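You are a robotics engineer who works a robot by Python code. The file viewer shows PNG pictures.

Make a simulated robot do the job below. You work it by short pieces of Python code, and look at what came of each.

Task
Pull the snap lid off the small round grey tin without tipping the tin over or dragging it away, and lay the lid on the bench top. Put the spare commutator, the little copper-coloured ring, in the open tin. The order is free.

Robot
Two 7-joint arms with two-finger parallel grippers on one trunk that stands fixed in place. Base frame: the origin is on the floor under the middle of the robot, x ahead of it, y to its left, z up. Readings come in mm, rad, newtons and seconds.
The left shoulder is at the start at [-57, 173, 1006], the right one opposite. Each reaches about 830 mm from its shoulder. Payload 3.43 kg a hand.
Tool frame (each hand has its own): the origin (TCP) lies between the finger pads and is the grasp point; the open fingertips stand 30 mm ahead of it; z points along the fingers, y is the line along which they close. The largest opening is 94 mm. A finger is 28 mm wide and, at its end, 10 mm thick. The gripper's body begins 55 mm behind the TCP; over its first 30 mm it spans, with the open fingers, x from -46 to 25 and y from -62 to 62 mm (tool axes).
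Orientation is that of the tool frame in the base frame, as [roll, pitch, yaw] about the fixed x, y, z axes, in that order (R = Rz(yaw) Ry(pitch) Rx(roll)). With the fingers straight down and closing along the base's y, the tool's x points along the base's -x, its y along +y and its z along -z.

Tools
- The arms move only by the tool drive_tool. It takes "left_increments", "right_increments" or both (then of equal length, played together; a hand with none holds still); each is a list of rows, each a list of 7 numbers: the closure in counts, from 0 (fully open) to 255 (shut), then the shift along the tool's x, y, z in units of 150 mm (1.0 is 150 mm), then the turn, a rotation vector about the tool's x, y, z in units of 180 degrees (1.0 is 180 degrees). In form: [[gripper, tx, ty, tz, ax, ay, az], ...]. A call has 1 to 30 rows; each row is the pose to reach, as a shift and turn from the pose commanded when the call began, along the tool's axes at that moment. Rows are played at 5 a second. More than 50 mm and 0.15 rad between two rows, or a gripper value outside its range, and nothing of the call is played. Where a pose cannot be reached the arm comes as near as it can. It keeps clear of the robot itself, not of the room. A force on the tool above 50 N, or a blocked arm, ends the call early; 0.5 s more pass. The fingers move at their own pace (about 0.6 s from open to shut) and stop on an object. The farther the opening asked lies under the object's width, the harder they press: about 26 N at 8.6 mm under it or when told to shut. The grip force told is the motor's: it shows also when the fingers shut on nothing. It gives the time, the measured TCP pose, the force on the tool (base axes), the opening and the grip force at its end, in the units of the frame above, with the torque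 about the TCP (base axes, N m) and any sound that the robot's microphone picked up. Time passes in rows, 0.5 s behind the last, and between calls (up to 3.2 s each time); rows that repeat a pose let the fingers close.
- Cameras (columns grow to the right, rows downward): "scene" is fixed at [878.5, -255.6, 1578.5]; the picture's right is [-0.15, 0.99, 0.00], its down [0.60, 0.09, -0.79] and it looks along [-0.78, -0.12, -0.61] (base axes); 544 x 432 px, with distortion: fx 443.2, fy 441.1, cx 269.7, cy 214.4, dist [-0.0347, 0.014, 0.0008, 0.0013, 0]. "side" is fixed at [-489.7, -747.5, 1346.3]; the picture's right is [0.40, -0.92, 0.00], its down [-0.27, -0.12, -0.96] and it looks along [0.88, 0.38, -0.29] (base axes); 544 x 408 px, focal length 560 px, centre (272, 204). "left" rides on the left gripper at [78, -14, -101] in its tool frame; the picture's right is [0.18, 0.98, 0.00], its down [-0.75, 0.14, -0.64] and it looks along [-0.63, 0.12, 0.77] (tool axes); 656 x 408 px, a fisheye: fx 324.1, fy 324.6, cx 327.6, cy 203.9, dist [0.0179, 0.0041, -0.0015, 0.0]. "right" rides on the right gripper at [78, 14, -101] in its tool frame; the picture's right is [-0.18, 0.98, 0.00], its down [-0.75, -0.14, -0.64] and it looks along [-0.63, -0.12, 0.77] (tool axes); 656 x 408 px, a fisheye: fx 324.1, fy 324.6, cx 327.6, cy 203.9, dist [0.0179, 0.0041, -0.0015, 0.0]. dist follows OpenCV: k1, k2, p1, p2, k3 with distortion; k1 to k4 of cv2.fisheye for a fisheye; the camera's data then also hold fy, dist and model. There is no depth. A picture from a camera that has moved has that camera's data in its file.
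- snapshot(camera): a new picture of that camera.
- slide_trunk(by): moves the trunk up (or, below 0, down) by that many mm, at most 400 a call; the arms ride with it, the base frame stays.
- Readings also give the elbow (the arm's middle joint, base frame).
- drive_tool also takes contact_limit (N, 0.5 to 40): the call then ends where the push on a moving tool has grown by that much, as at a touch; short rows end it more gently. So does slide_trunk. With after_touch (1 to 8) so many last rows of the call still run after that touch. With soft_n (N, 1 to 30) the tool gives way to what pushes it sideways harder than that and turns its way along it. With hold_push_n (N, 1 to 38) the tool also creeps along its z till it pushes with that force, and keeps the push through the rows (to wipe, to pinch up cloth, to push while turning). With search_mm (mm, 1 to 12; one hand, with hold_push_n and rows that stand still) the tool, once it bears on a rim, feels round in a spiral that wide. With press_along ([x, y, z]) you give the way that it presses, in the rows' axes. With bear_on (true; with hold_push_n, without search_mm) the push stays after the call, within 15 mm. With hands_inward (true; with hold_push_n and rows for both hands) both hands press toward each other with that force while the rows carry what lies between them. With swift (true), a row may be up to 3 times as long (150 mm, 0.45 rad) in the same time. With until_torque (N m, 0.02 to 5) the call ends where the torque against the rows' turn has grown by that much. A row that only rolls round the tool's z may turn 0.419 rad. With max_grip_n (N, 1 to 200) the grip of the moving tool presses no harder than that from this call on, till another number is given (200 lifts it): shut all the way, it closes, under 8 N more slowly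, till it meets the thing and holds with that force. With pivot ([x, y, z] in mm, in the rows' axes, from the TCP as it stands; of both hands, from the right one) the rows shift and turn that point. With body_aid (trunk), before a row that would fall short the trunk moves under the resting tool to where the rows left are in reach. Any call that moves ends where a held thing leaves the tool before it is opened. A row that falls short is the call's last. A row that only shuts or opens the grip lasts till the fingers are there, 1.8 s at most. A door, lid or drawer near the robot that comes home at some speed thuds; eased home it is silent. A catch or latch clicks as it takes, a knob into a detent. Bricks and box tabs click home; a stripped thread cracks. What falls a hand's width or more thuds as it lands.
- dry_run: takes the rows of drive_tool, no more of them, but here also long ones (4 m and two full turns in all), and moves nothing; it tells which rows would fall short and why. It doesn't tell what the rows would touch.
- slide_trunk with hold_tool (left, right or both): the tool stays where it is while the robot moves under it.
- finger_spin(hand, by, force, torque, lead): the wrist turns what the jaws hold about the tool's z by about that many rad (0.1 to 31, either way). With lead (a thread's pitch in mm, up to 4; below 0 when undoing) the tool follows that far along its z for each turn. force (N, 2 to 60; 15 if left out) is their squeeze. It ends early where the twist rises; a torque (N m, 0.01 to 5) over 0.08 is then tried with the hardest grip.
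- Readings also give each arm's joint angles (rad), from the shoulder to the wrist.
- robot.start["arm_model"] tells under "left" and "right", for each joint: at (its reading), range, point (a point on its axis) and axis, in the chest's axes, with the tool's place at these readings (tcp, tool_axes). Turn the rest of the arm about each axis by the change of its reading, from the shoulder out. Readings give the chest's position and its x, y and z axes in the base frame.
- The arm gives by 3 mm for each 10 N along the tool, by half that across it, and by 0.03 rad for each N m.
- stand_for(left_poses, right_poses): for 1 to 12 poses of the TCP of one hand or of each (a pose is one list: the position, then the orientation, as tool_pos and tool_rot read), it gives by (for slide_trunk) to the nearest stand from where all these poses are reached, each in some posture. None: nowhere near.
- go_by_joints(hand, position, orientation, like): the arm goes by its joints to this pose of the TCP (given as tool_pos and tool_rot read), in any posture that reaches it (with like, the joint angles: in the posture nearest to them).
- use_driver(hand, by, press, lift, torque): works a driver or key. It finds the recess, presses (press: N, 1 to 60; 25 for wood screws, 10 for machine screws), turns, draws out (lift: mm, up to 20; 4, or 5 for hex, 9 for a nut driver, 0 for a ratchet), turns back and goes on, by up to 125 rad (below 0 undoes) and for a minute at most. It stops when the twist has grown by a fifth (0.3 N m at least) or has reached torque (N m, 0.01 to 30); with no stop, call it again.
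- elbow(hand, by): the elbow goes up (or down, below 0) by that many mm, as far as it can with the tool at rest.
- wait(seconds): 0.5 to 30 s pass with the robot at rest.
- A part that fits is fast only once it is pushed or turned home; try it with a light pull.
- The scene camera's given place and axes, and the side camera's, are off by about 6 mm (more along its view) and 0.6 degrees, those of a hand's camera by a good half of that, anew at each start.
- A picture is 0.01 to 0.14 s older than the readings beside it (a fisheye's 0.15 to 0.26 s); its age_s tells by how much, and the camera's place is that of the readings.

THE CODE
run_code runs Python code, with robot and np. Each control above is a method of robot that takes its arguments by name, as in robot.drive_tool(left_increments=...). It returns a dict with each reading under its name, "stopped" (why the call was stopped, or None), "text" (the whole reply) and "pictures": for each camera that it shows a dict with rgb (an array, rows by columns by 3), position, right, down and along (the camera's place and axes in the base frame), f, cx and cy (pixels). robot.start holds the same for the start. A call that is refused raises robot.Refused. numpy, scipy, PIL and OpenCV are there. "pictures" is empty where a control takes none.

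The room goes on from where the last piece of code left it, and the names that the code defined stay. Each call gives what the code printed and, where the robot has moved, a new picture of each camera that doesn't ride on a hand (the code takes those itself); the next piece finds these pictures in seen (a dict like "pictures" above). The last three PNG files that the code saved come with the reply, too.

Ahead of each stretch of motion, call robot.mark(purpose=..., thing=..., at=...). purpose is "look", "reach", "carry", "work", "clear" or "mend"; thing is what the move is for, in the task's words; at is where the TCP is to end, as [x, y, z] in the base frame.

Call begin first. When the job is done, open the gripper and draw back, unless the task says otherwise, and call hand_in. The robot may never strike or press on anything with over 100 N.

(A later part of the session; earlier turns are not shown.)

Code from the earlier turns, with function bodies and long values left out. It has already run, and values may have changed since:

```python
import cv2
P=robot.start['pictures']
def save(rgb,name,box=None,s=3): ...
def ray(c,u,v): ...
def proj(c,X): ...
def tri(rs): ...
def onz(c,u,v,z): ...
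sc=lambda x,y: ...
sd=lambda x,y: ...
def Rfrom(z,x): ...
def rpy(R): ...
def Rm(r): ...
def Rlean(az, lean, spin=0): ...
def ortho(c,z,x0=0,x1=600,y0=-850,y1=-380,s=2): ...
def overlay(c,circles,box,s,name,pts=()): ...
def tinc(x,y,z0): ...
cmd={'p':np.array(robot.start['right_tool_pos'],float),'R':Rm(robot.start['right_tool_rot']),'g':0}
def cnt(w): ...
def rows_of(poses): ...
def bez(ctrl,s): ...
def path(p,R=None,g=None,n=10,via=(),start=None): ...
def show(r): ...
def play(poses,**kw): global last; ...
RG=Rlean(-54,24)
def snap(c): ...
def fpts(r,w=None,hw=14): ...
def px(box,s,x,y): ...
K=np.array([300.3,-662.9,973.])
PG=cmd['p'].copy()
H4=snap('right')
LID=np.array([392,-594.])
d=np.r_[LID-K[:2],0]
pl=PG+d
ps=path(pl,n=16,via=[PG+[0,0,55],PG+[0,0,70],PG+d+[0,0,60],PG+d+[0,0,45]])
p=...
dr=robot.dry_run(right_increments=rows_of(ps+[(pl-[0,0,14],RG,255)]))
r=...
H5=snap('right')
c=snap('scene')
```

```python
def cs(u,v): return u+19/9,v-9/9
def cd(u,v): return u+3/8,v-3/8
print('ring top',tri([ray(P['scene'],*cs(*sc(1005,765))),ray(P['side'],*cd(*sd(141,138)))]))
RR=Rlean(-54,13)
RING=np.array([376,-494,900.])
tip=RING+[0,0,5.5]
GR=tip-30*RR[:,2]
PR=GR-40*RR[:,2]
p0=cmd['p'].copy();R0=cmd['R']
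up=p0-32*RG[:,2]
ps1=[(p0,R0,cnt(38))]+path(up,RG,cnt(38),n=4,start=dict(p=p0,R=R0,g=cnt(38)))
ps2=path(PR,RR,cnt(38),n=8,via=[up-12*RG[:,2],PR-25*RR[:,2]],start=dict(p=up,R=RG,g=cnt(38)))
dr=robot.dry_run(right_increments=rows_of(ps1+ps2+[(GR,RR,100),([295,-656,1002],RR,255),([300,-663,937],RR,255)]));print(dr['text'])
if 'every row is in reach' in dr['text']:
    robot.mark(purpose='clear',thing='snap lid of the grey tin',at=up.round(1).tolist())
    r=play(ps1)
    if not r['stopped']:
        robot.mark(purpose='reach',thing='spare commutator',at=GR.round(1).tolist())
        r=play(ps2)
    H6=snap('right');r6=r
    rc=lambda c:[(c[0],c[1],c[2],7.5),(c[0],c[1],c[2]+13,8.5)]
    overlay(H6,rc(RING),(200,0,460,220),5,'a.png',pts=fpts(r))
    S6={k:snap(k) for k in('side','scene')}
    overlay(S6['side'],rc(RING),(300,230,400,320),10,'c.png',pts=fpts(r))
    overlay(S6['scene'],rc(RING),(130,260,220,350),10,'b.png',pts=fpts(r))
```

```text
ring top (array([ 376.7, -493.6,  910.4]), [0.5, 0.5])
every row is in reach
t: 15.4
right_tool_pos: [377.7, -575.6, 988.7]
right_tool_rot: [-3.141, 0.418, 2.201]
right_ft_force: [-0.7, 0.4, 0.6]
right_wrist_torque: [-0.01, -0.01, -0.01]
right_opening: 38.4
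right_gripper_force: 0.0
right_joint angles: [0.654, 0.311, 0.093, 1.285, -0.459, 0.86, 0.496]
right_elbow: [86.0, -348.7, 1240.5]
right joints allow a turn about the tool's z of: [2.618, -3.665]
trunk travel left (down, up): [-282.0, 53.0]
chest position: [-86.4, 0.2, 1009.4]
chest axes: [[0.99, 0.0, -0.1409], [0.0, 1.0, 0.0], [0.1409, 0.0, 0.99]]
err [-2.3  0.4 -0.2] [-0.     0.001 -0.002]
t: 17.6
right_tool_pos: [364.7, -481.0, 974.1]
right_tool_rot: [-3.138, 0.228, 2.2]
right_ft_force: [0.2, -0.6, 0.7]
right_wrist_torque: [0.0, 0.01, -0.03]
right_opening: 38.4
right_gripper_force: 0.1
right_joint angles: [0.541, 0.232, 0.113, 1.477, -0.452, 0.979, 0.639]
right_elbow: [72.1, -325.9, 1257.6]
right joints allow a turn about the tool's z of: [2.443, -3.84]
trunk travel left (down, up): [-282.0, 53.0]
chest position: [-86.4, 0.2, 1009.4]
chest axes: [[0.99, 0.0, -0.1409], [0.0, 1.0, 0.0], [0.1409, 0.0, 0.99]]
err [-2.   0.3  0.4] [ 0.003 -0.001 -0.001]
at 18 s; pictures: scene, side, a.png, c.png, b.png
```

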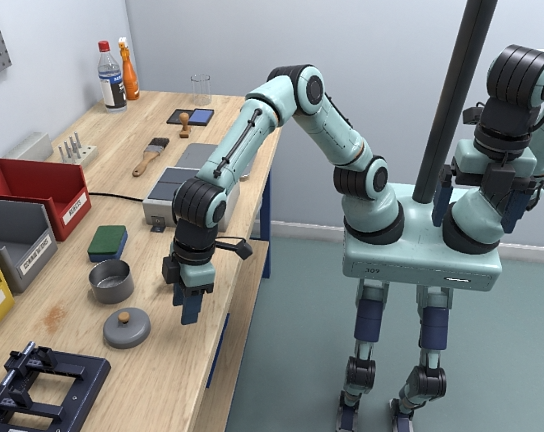

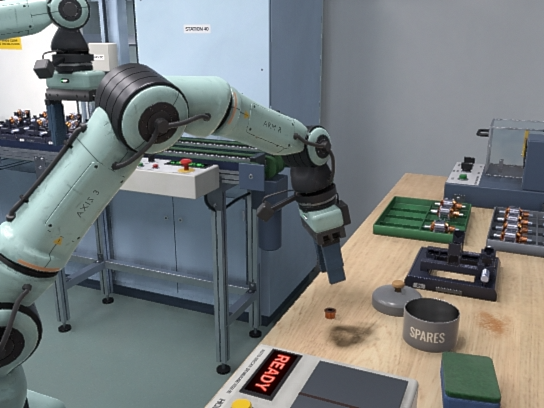

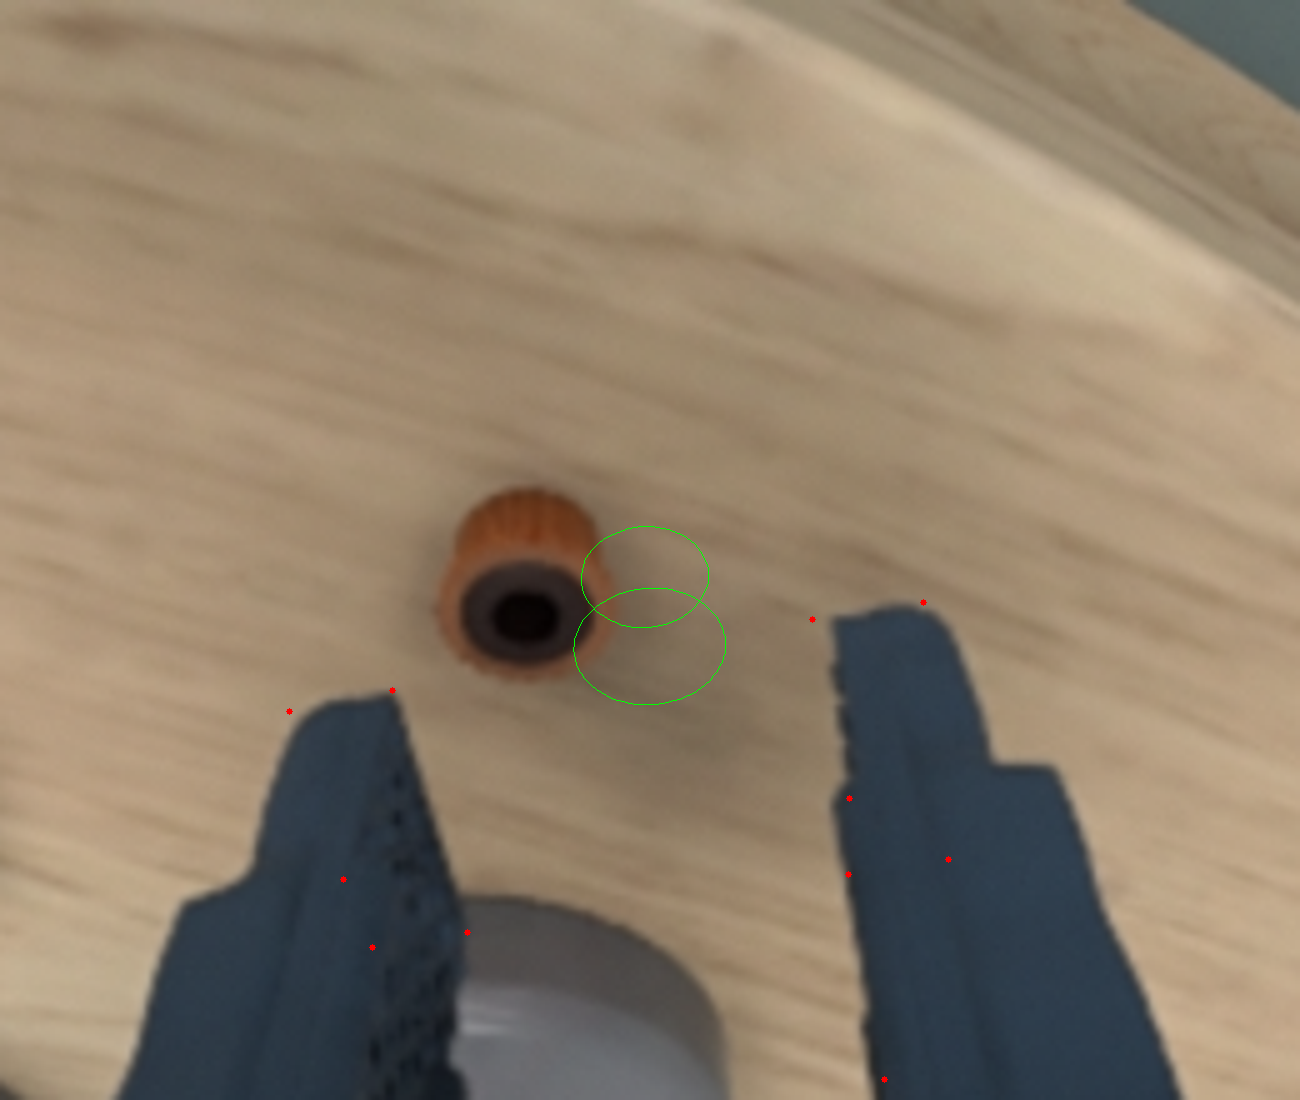

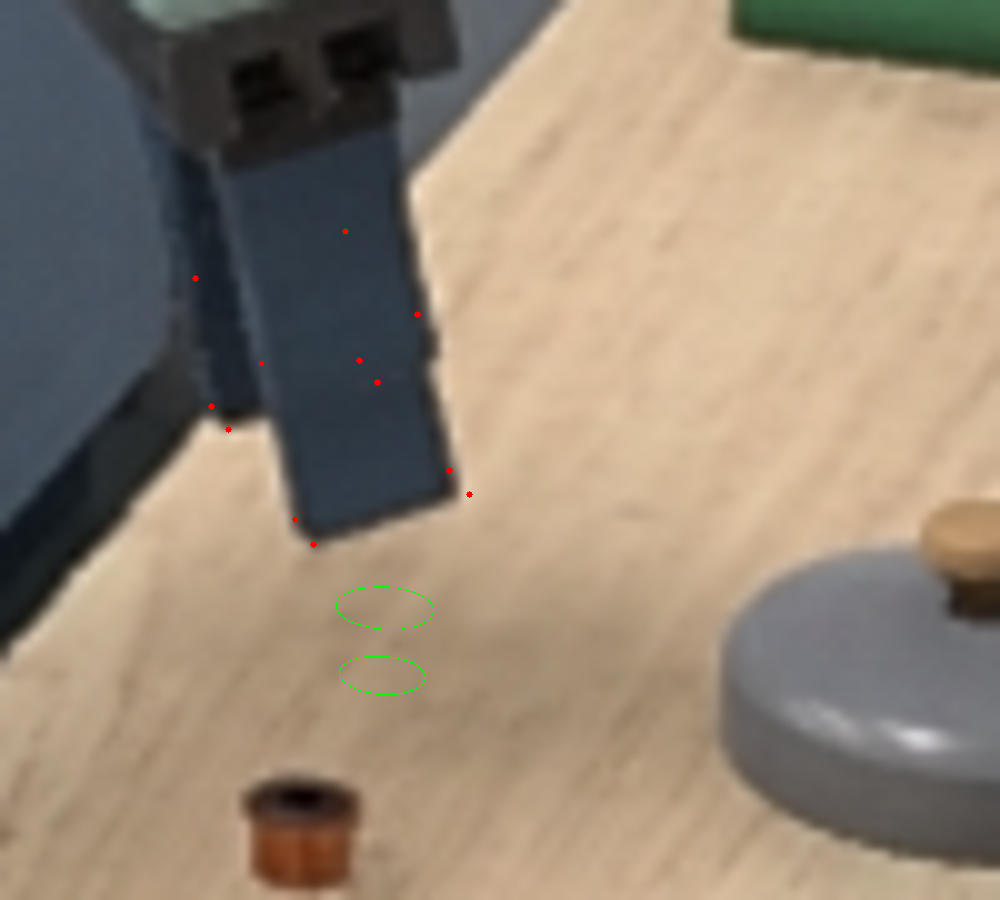

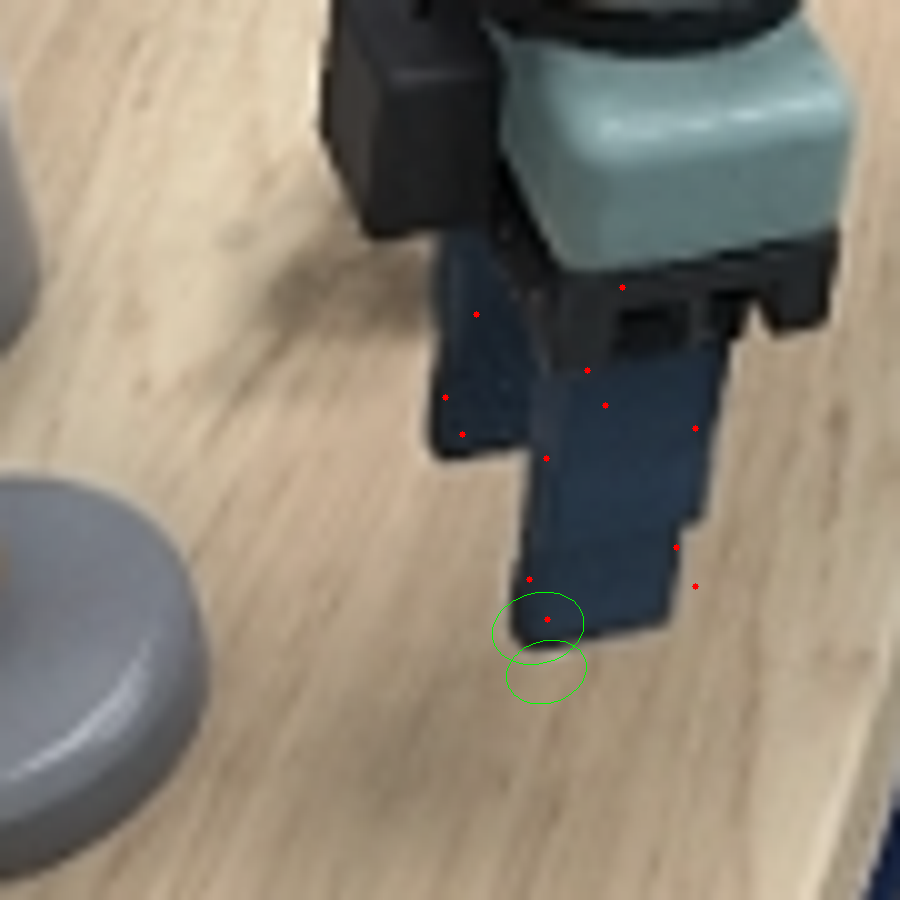

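```python
H7=snap('right');S7={k:snap(k) for k in('side','scene')}
overlay(H7,rc(RING),(0,0,656,408),2,'a.png')
overlay(S7['side'],rc(RING),(290,250,480,360),7,'c.png')
overlay(S7['scene'],rc(RING),(80,240,230,360),8,'b.png')
print(H6['age_s'],H7['age_s'],onz(S6['side'],*px((300,230),10,302,800),912),onz(H6,*px((200,0),5,525,612),912))
```

```text
0.202 0.202 [ 303.9 -502.4  912. ] [ 361.5 -495.6  912. ]
at 18 s; pictures: a.png, c.png, b.png
```

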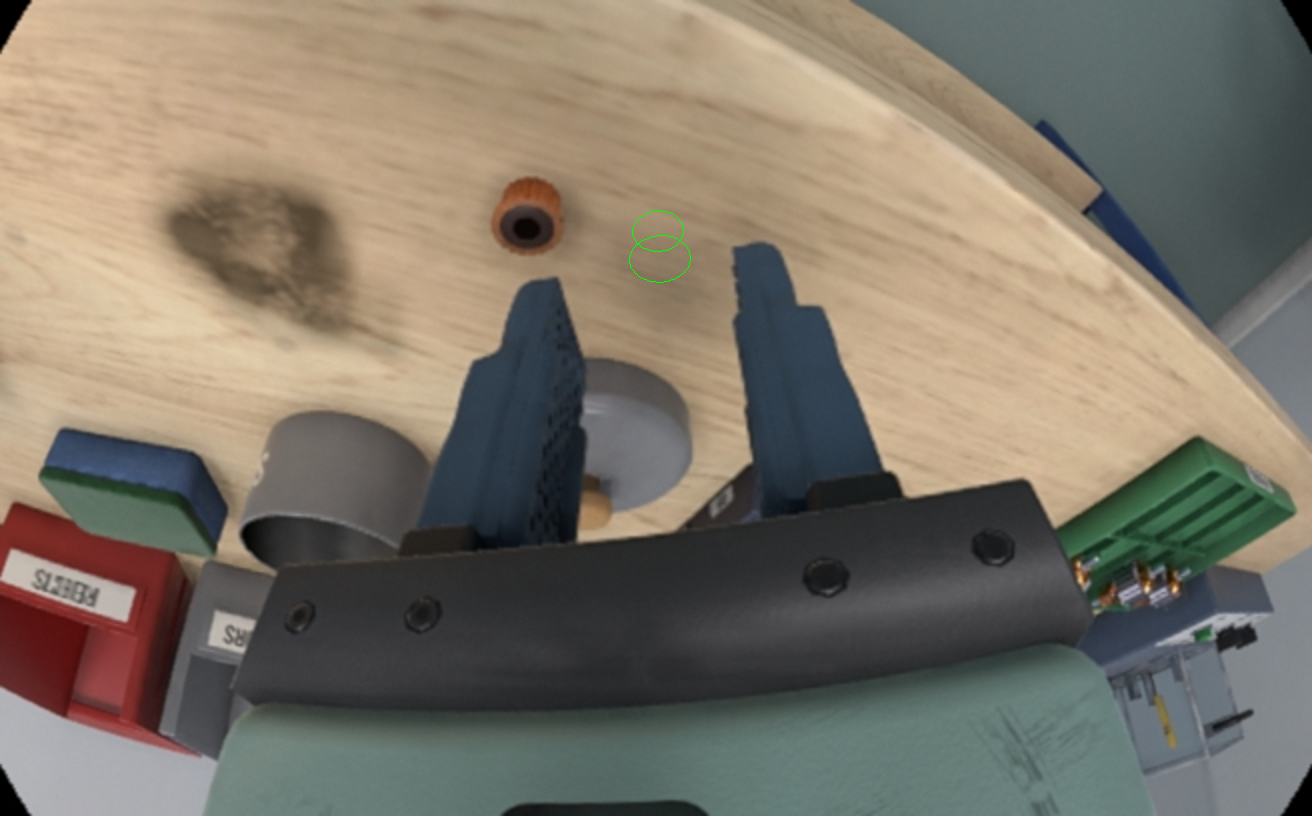

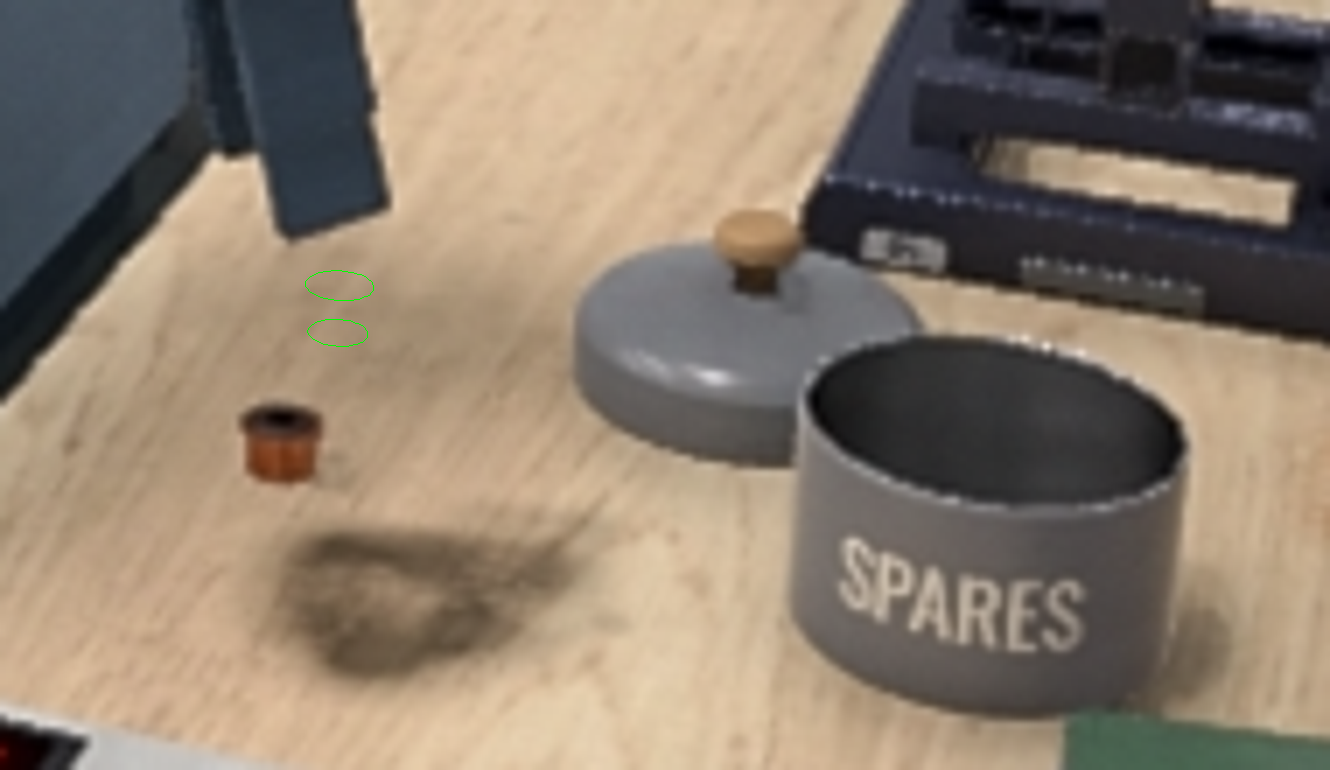

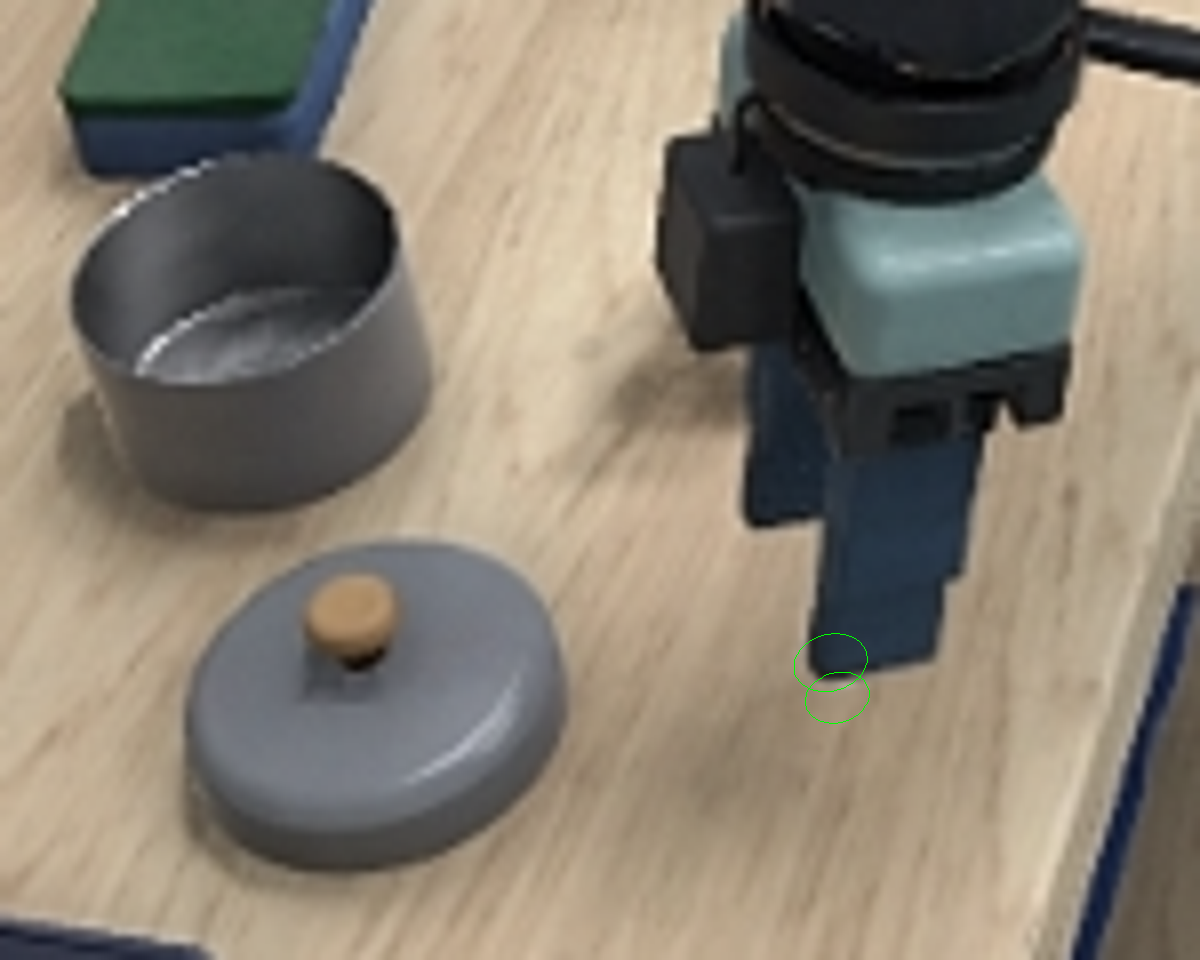

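```python
def hole(c,box):
    im=np.asarray(c['rgb']).astype(float)[box[1]:box[3],box[0]:box[2]]
    m=((im[...,0]>1.45*im[...,1])&(im[...,0]>90)).astype(np.uint8)
    n,l,st,ce=cv2.connectedComponentsWithStats(m);i=1+np.argmax(st[1:,4]);x,y,w,h,_=st[i]
    sub=im[y:y+h,x:x+w].sum(2);yy,xx=np.nonzero(sub<sub.min()+45)
    return box[0]+x+xx.mean(),box[1]+y+yy.mean()
print(onz(H7,*hole(H7,(100,20,400,160)),912))
for i in range(3):
    H8=snap('right');print(onz(H8,*hole(H8,(100,20,400,160)),912))
overlay(H8,rc([304,-502,900]),(0,0,656,408),2,'a.png')
```

```text
[ 338.5 -498.9  912. ]
[ 338.5 -498.9  912. ]
[ 338.5 -498.9  912. ]
[ 338.5 -498.9  912. ]
at 18 s; pictures: a.png
```

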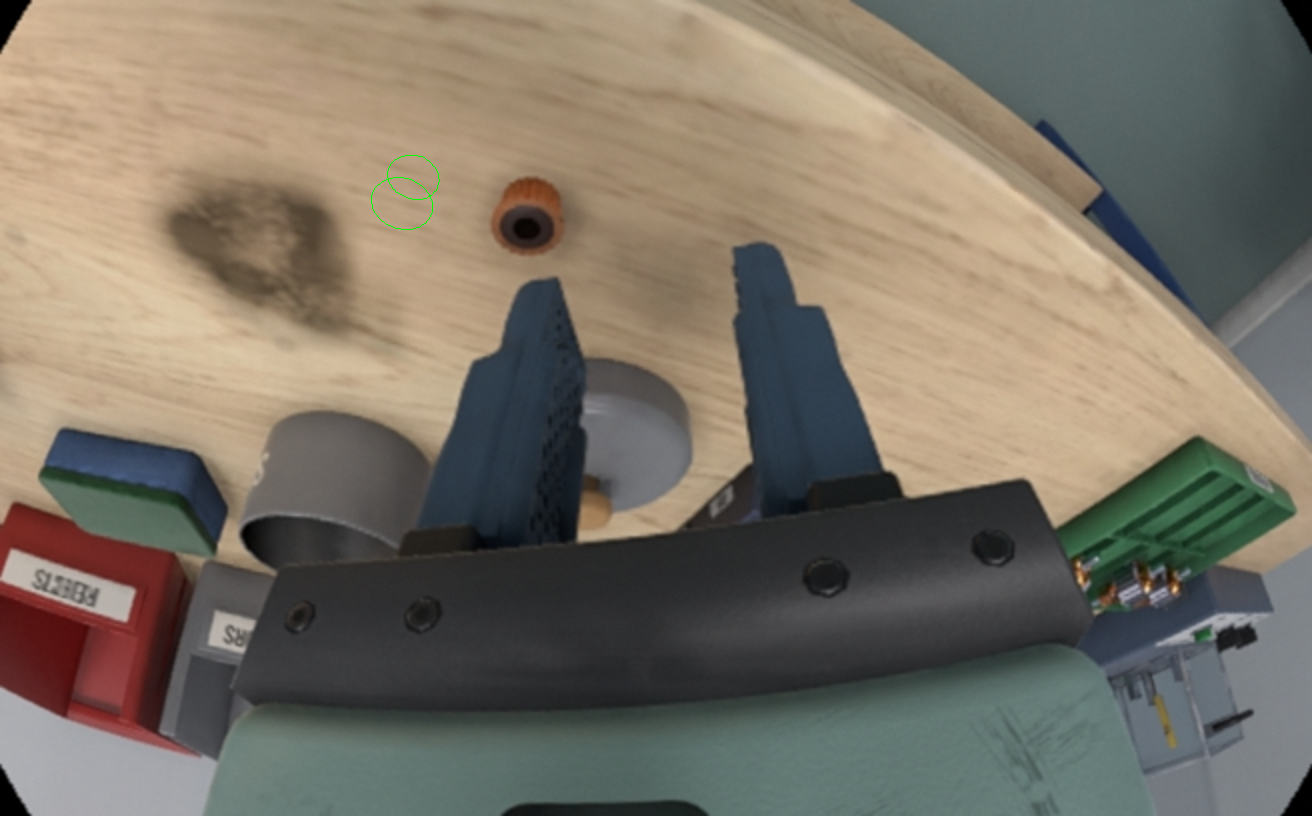

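```python
RING=np.array([305,-502.5,900.])
GR=RING+[0,0,5.5]-30*RR[:,2]
PR=GR-32*RR[:,2]
robot.mark(purpose='reach',thing='spare commutator',at=GR.round(1).tolist())
r=play(path(PR+[1,0,0],RR,cnt(38),n=6))
H9=snap('right');r9=r
overlay(H9,rc(RING),(200,0,460,220),5,'a.png',pts=fpts(r))
S9={k:snap(k) for k in('side','scene')}
overlay(S9['side'],rc(RING),(290,250,390,340),10,'c.png',pts=fpts(r))
overlay(S9['scene'],rc(RING),(140,240,230,330),10,'b.png',pts=fpts(r))
print(onz(H9,*hole(H9,(100,20,450,200)),912))
```

```text
t: 19.5
right_tool_pos: [296.9, -490.7, 965.3]
right_tool_rot: [-3.138, 0.23, 2.2]
right_ft_force: [-1.1, -0.7, 0.1]
right_wrist_torque: [0.02, 0.01, -0.02]
right_opening: 38.4
right_gripper_force: 0.1
right_joint angles: [0.63, 0.073, 0.063, 1.721, -0.382, 0.843, 0.52]
right_elbow: [32.2, -313.5, 1283.4]
right joints allow a turn about the tool's z of: [2.443, -3.491]
trunk travel left (down, up): [-282.0, 53.0]
chest position: [-86.3, 0.2, 1009.4]
chest axes: [[0.99, 0.0, -0.141], [0.0, 1.0, 0.0], [0.141, 0.0, 0.99]]
err [-0.9  0.5 -0.6] [ 0.003 -0.003 -0.001]
[ 277.4 -505.9  912. ]
at 20 s; pictures: scene, side, a.png, c.png, b.png
```

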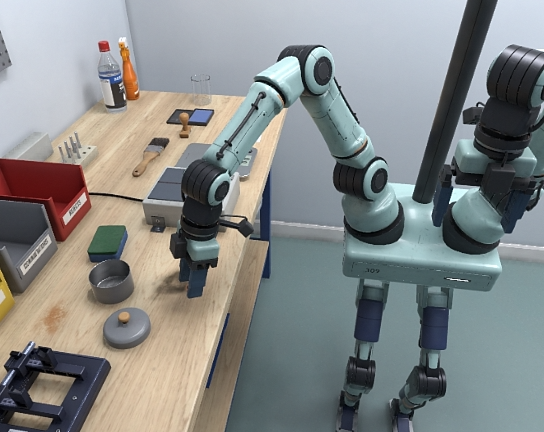

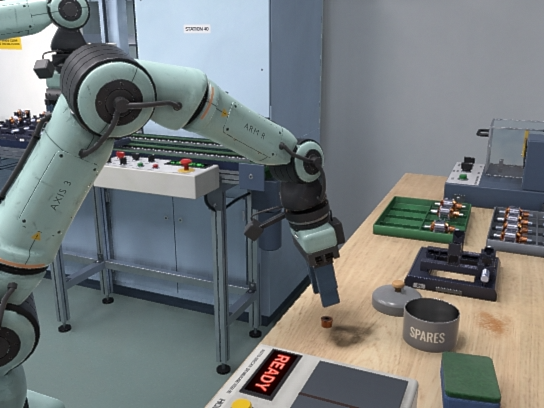

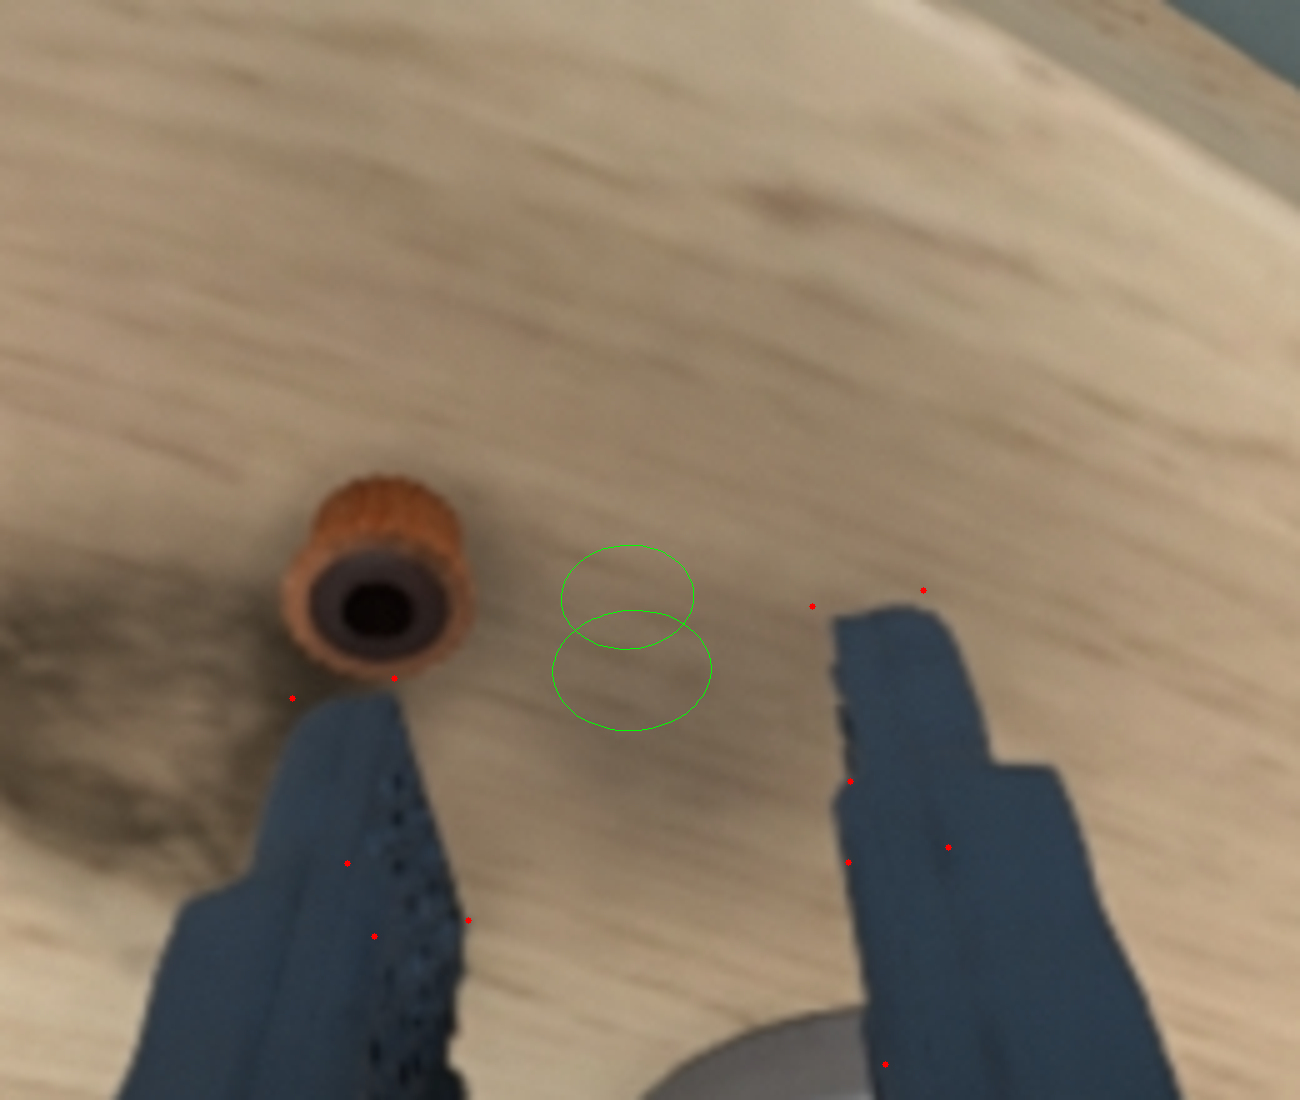

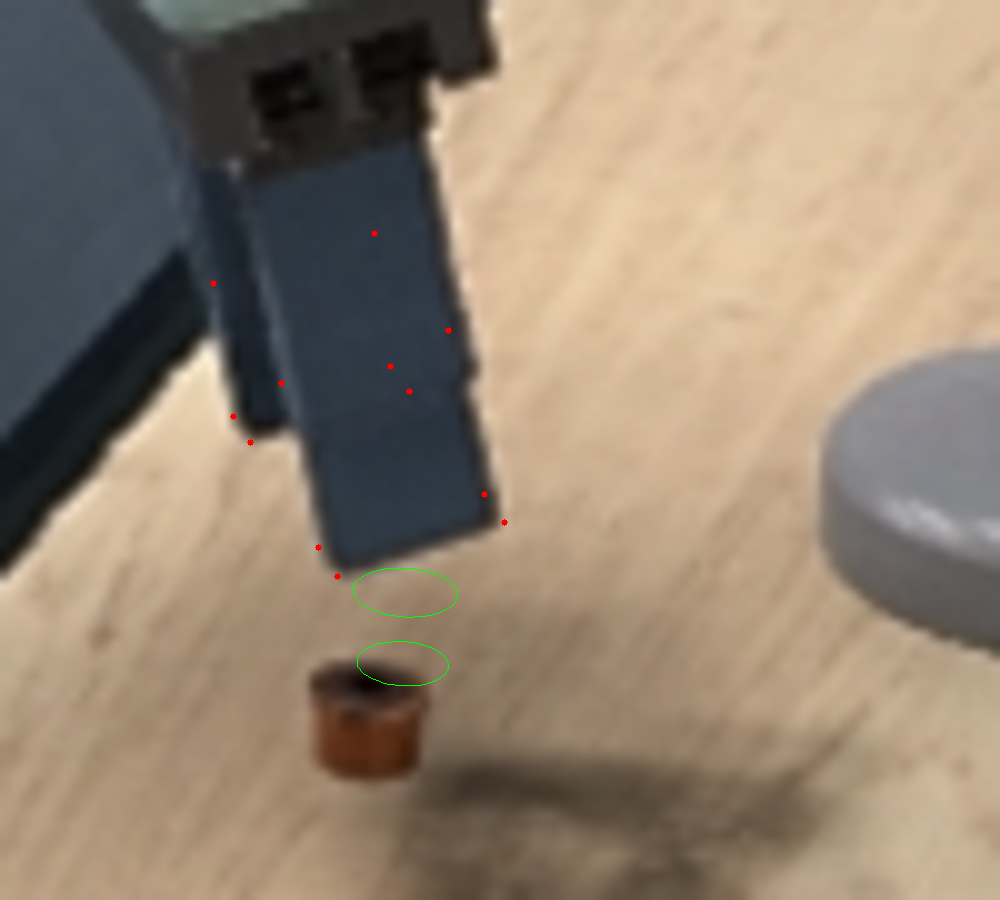

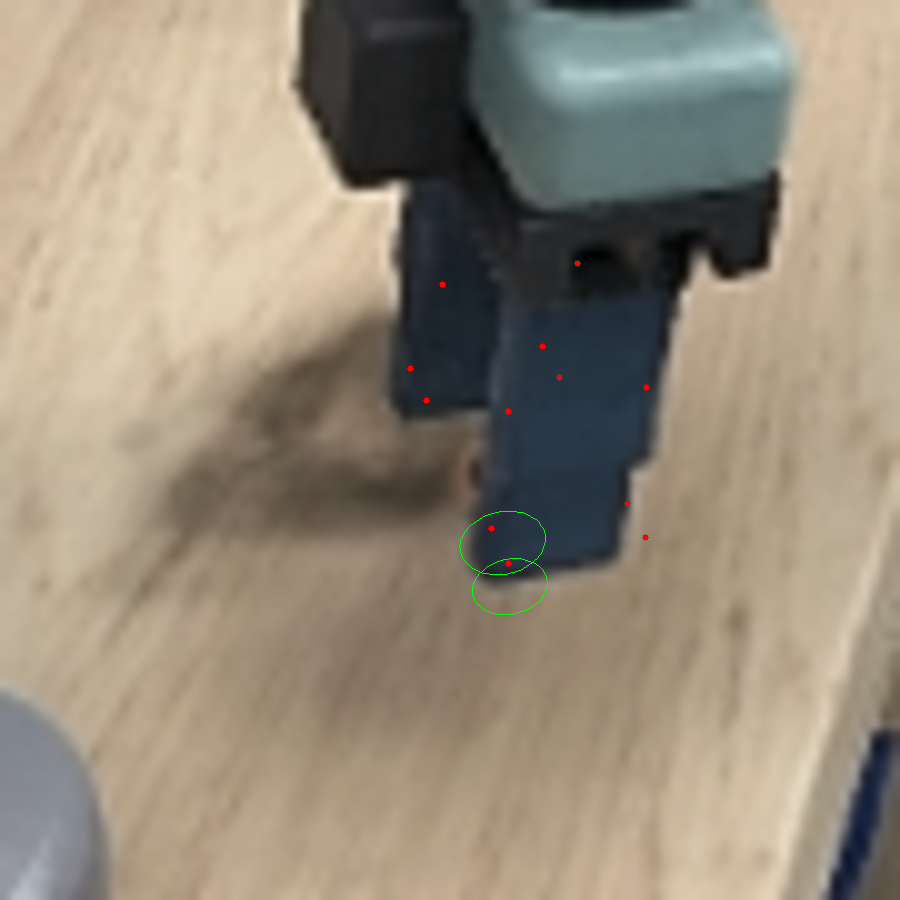

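```python
res=[]
for i in range(3):
    H=snap('right');S=snap('side')
    a=hole(H,(100,20,450,200));b=px((290,250),10,369,684)
    print(onz(H,*a,913),tri([ray(H,*a),ray(S,*b)]),H['position'],H['along'])
overlay(H,[(276.7,-505,900,7.5),(276.7,-505,913.5,9)],(240,70,340,160),10,'a.png')
overlay(S,[(276.7,-505,900,7.5),(276.7,-505,913.5,9)],(290,250,390,340),10,'c.png')
TIN=np.array([300.3,-662.9])
tc=lambda T:[(T[0],T[1],900,40),(T[0],T[1],951,40)]
overlay(S,tc(TIN),(390,275,480,365),10,'b.png')
```

```text
[ 277.1 -505.1  913. ] (array([ 277.2, -506. ,  911.2]), [0.5, 0.5]) [ 251.4 -401.9 1046.3] [ 0.3687 -0.707  -0.6035]
[ 277.2 -505.1  913. ] (array([ 277.2, -506. ,  911.1]), [0.5, 0.5]) [ 251.4 -401.9 1046.3] [ 0.3687 -0.707  -0.6035]
[ 277.2 -505.2  913. ] (array([ 277.2, -506. ,  911.2]), [0.5, 0.5]) [ 251.4 -401.9 1046.3] [ 0.3687 -0.707  -0.6035]
at 20 s; pictures: a.png, c.png, b.png
```

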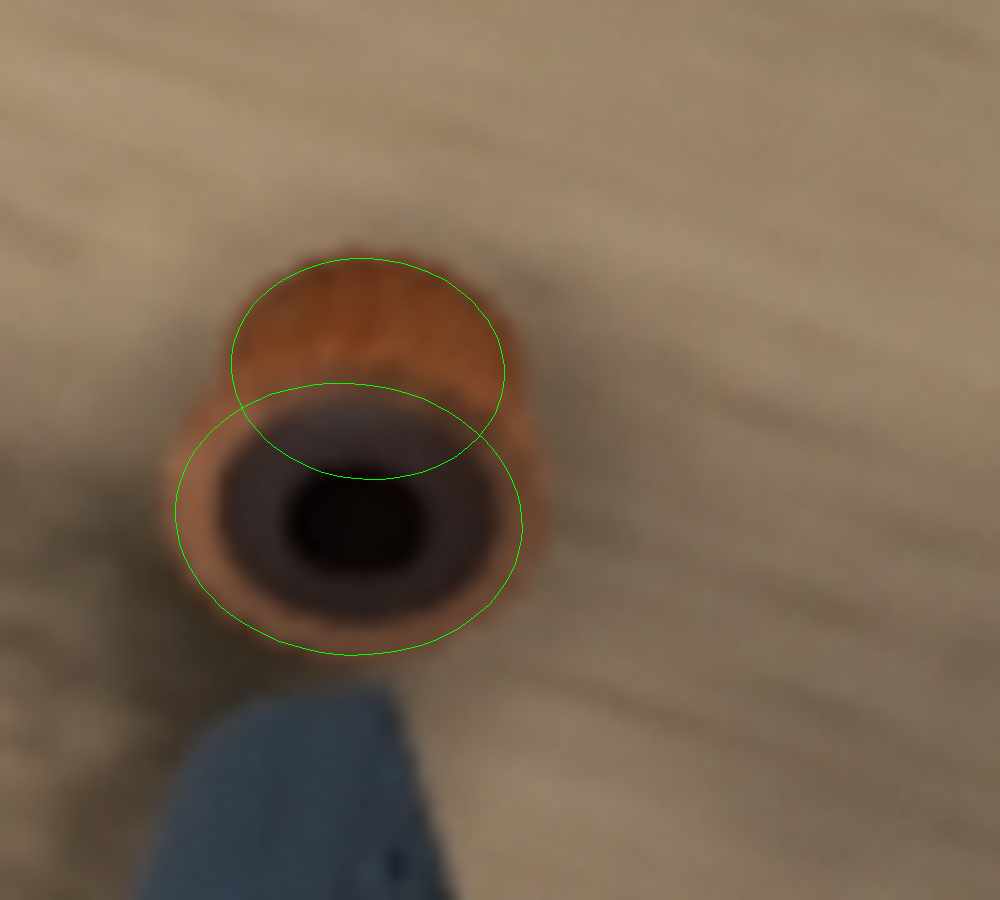

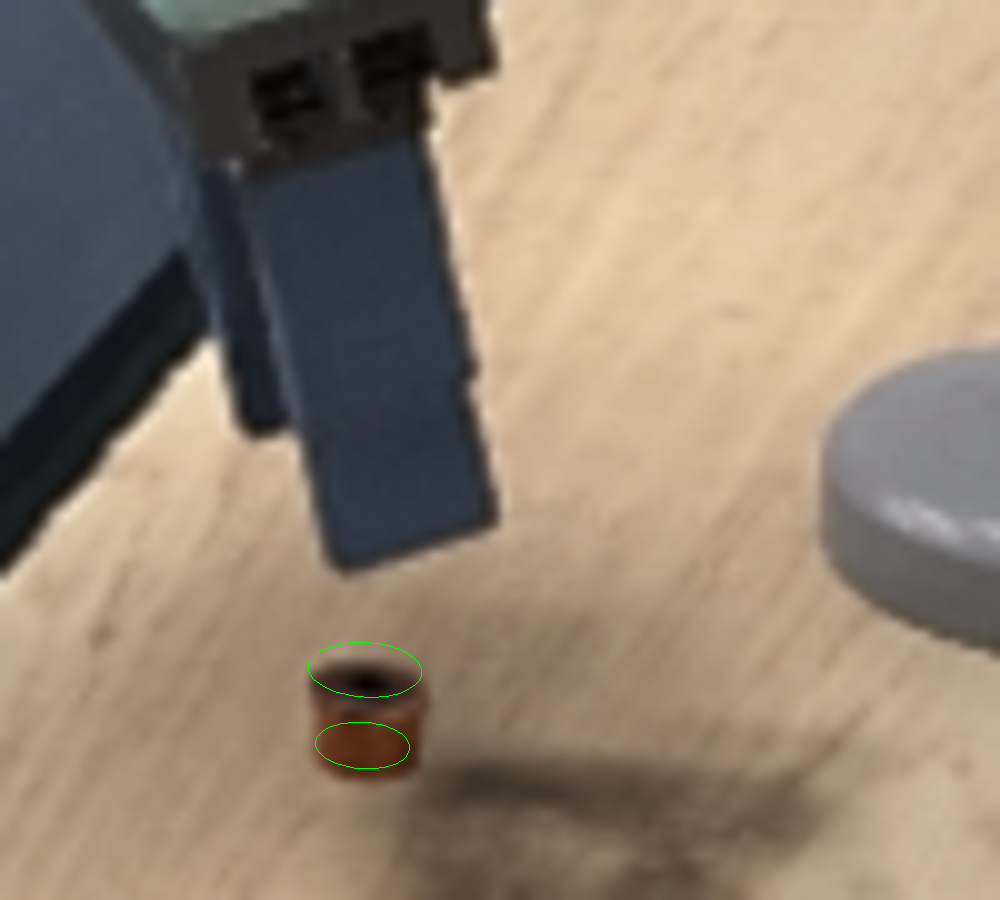

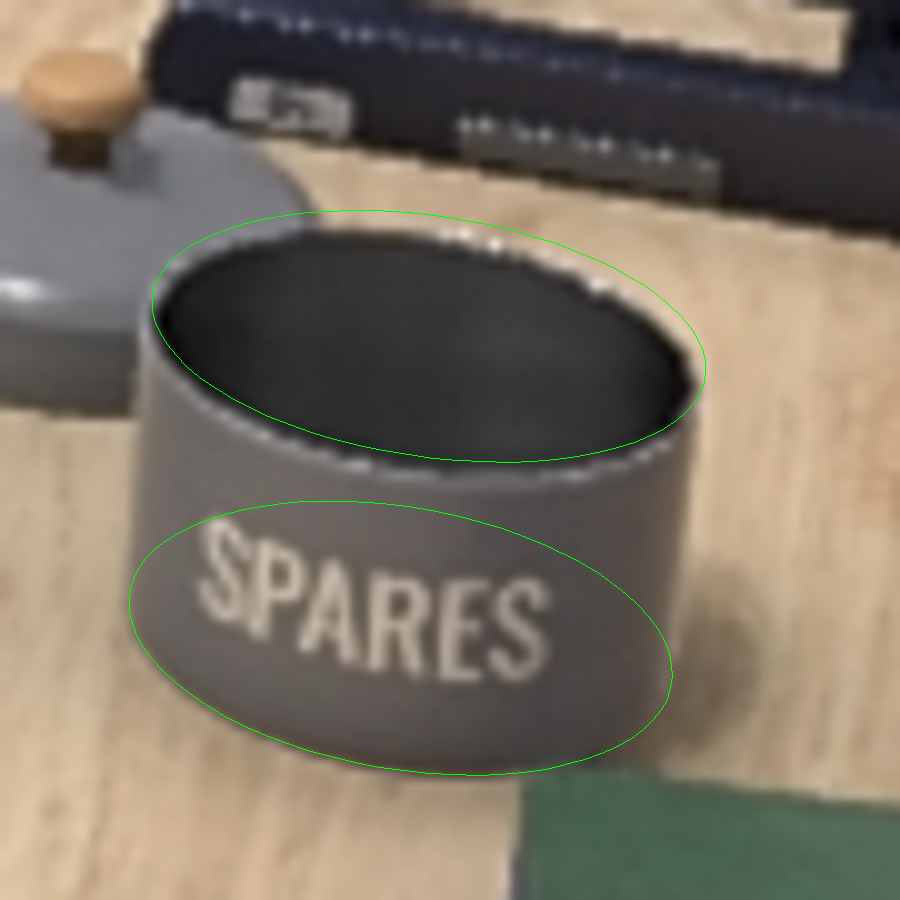

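```python
RING=np.array([276.7,-505.6,899.])
GR=RING+[0,0,5.2]-30*RR[:,2]
robot.mark(purpose='reach',thing='spare commutator',at=GR.round(1).tolist())
o=np.array([0.5,-0.2,0.3])
r=play(path(GR+o,RR,cnt(38),n=8,via=[GR+o-31*RR[:,2],GR+o-24*RR[:,2]]),contact_limit=5)
H10=snap('right');r10=r
overlay(H10,rc(RING),(200,40,460,240),5,'a.png',pts=fpts(r))
S=snap('side');overlay(S,rc(RING),(290,250,390,340),10,'c.png',pts=fpts(r))
```

```text
t: 22.1
right_tool_pos: [271.9, -499.3, 934.4]
right_tool_rot: [-3.138, 0.228, 2.2]
right_ft_force: [-0.5, -0.2, 0.5]
right_wrist_torque: [0.05, 0.03, 0.04]
right_opening: 38.4
right_gripper_force: 0.2
right_joint angles: [0.668, 0.073, 0.023, 1.82, -0.365, 0.723, 0.469]
right_elbow: [28.1, -316.0, 1284.9]
right joints allow a turn about the tool's z of: [2.443, -3.491]
trunk travel left (down, up): [-282.0, 53.0]
chest position: [-86.4, 0.2, 1009.4]
chest axes: [[0.99, 0.0, -0.141], [0.0, 1.0, 0.0], [0.141, 0.0, 0.99]]
err [-1.3  1.   0.7] [ 0.003 -0.001 -0.001]
at 22 s; pictures: scene, side, a.png, c.png
```

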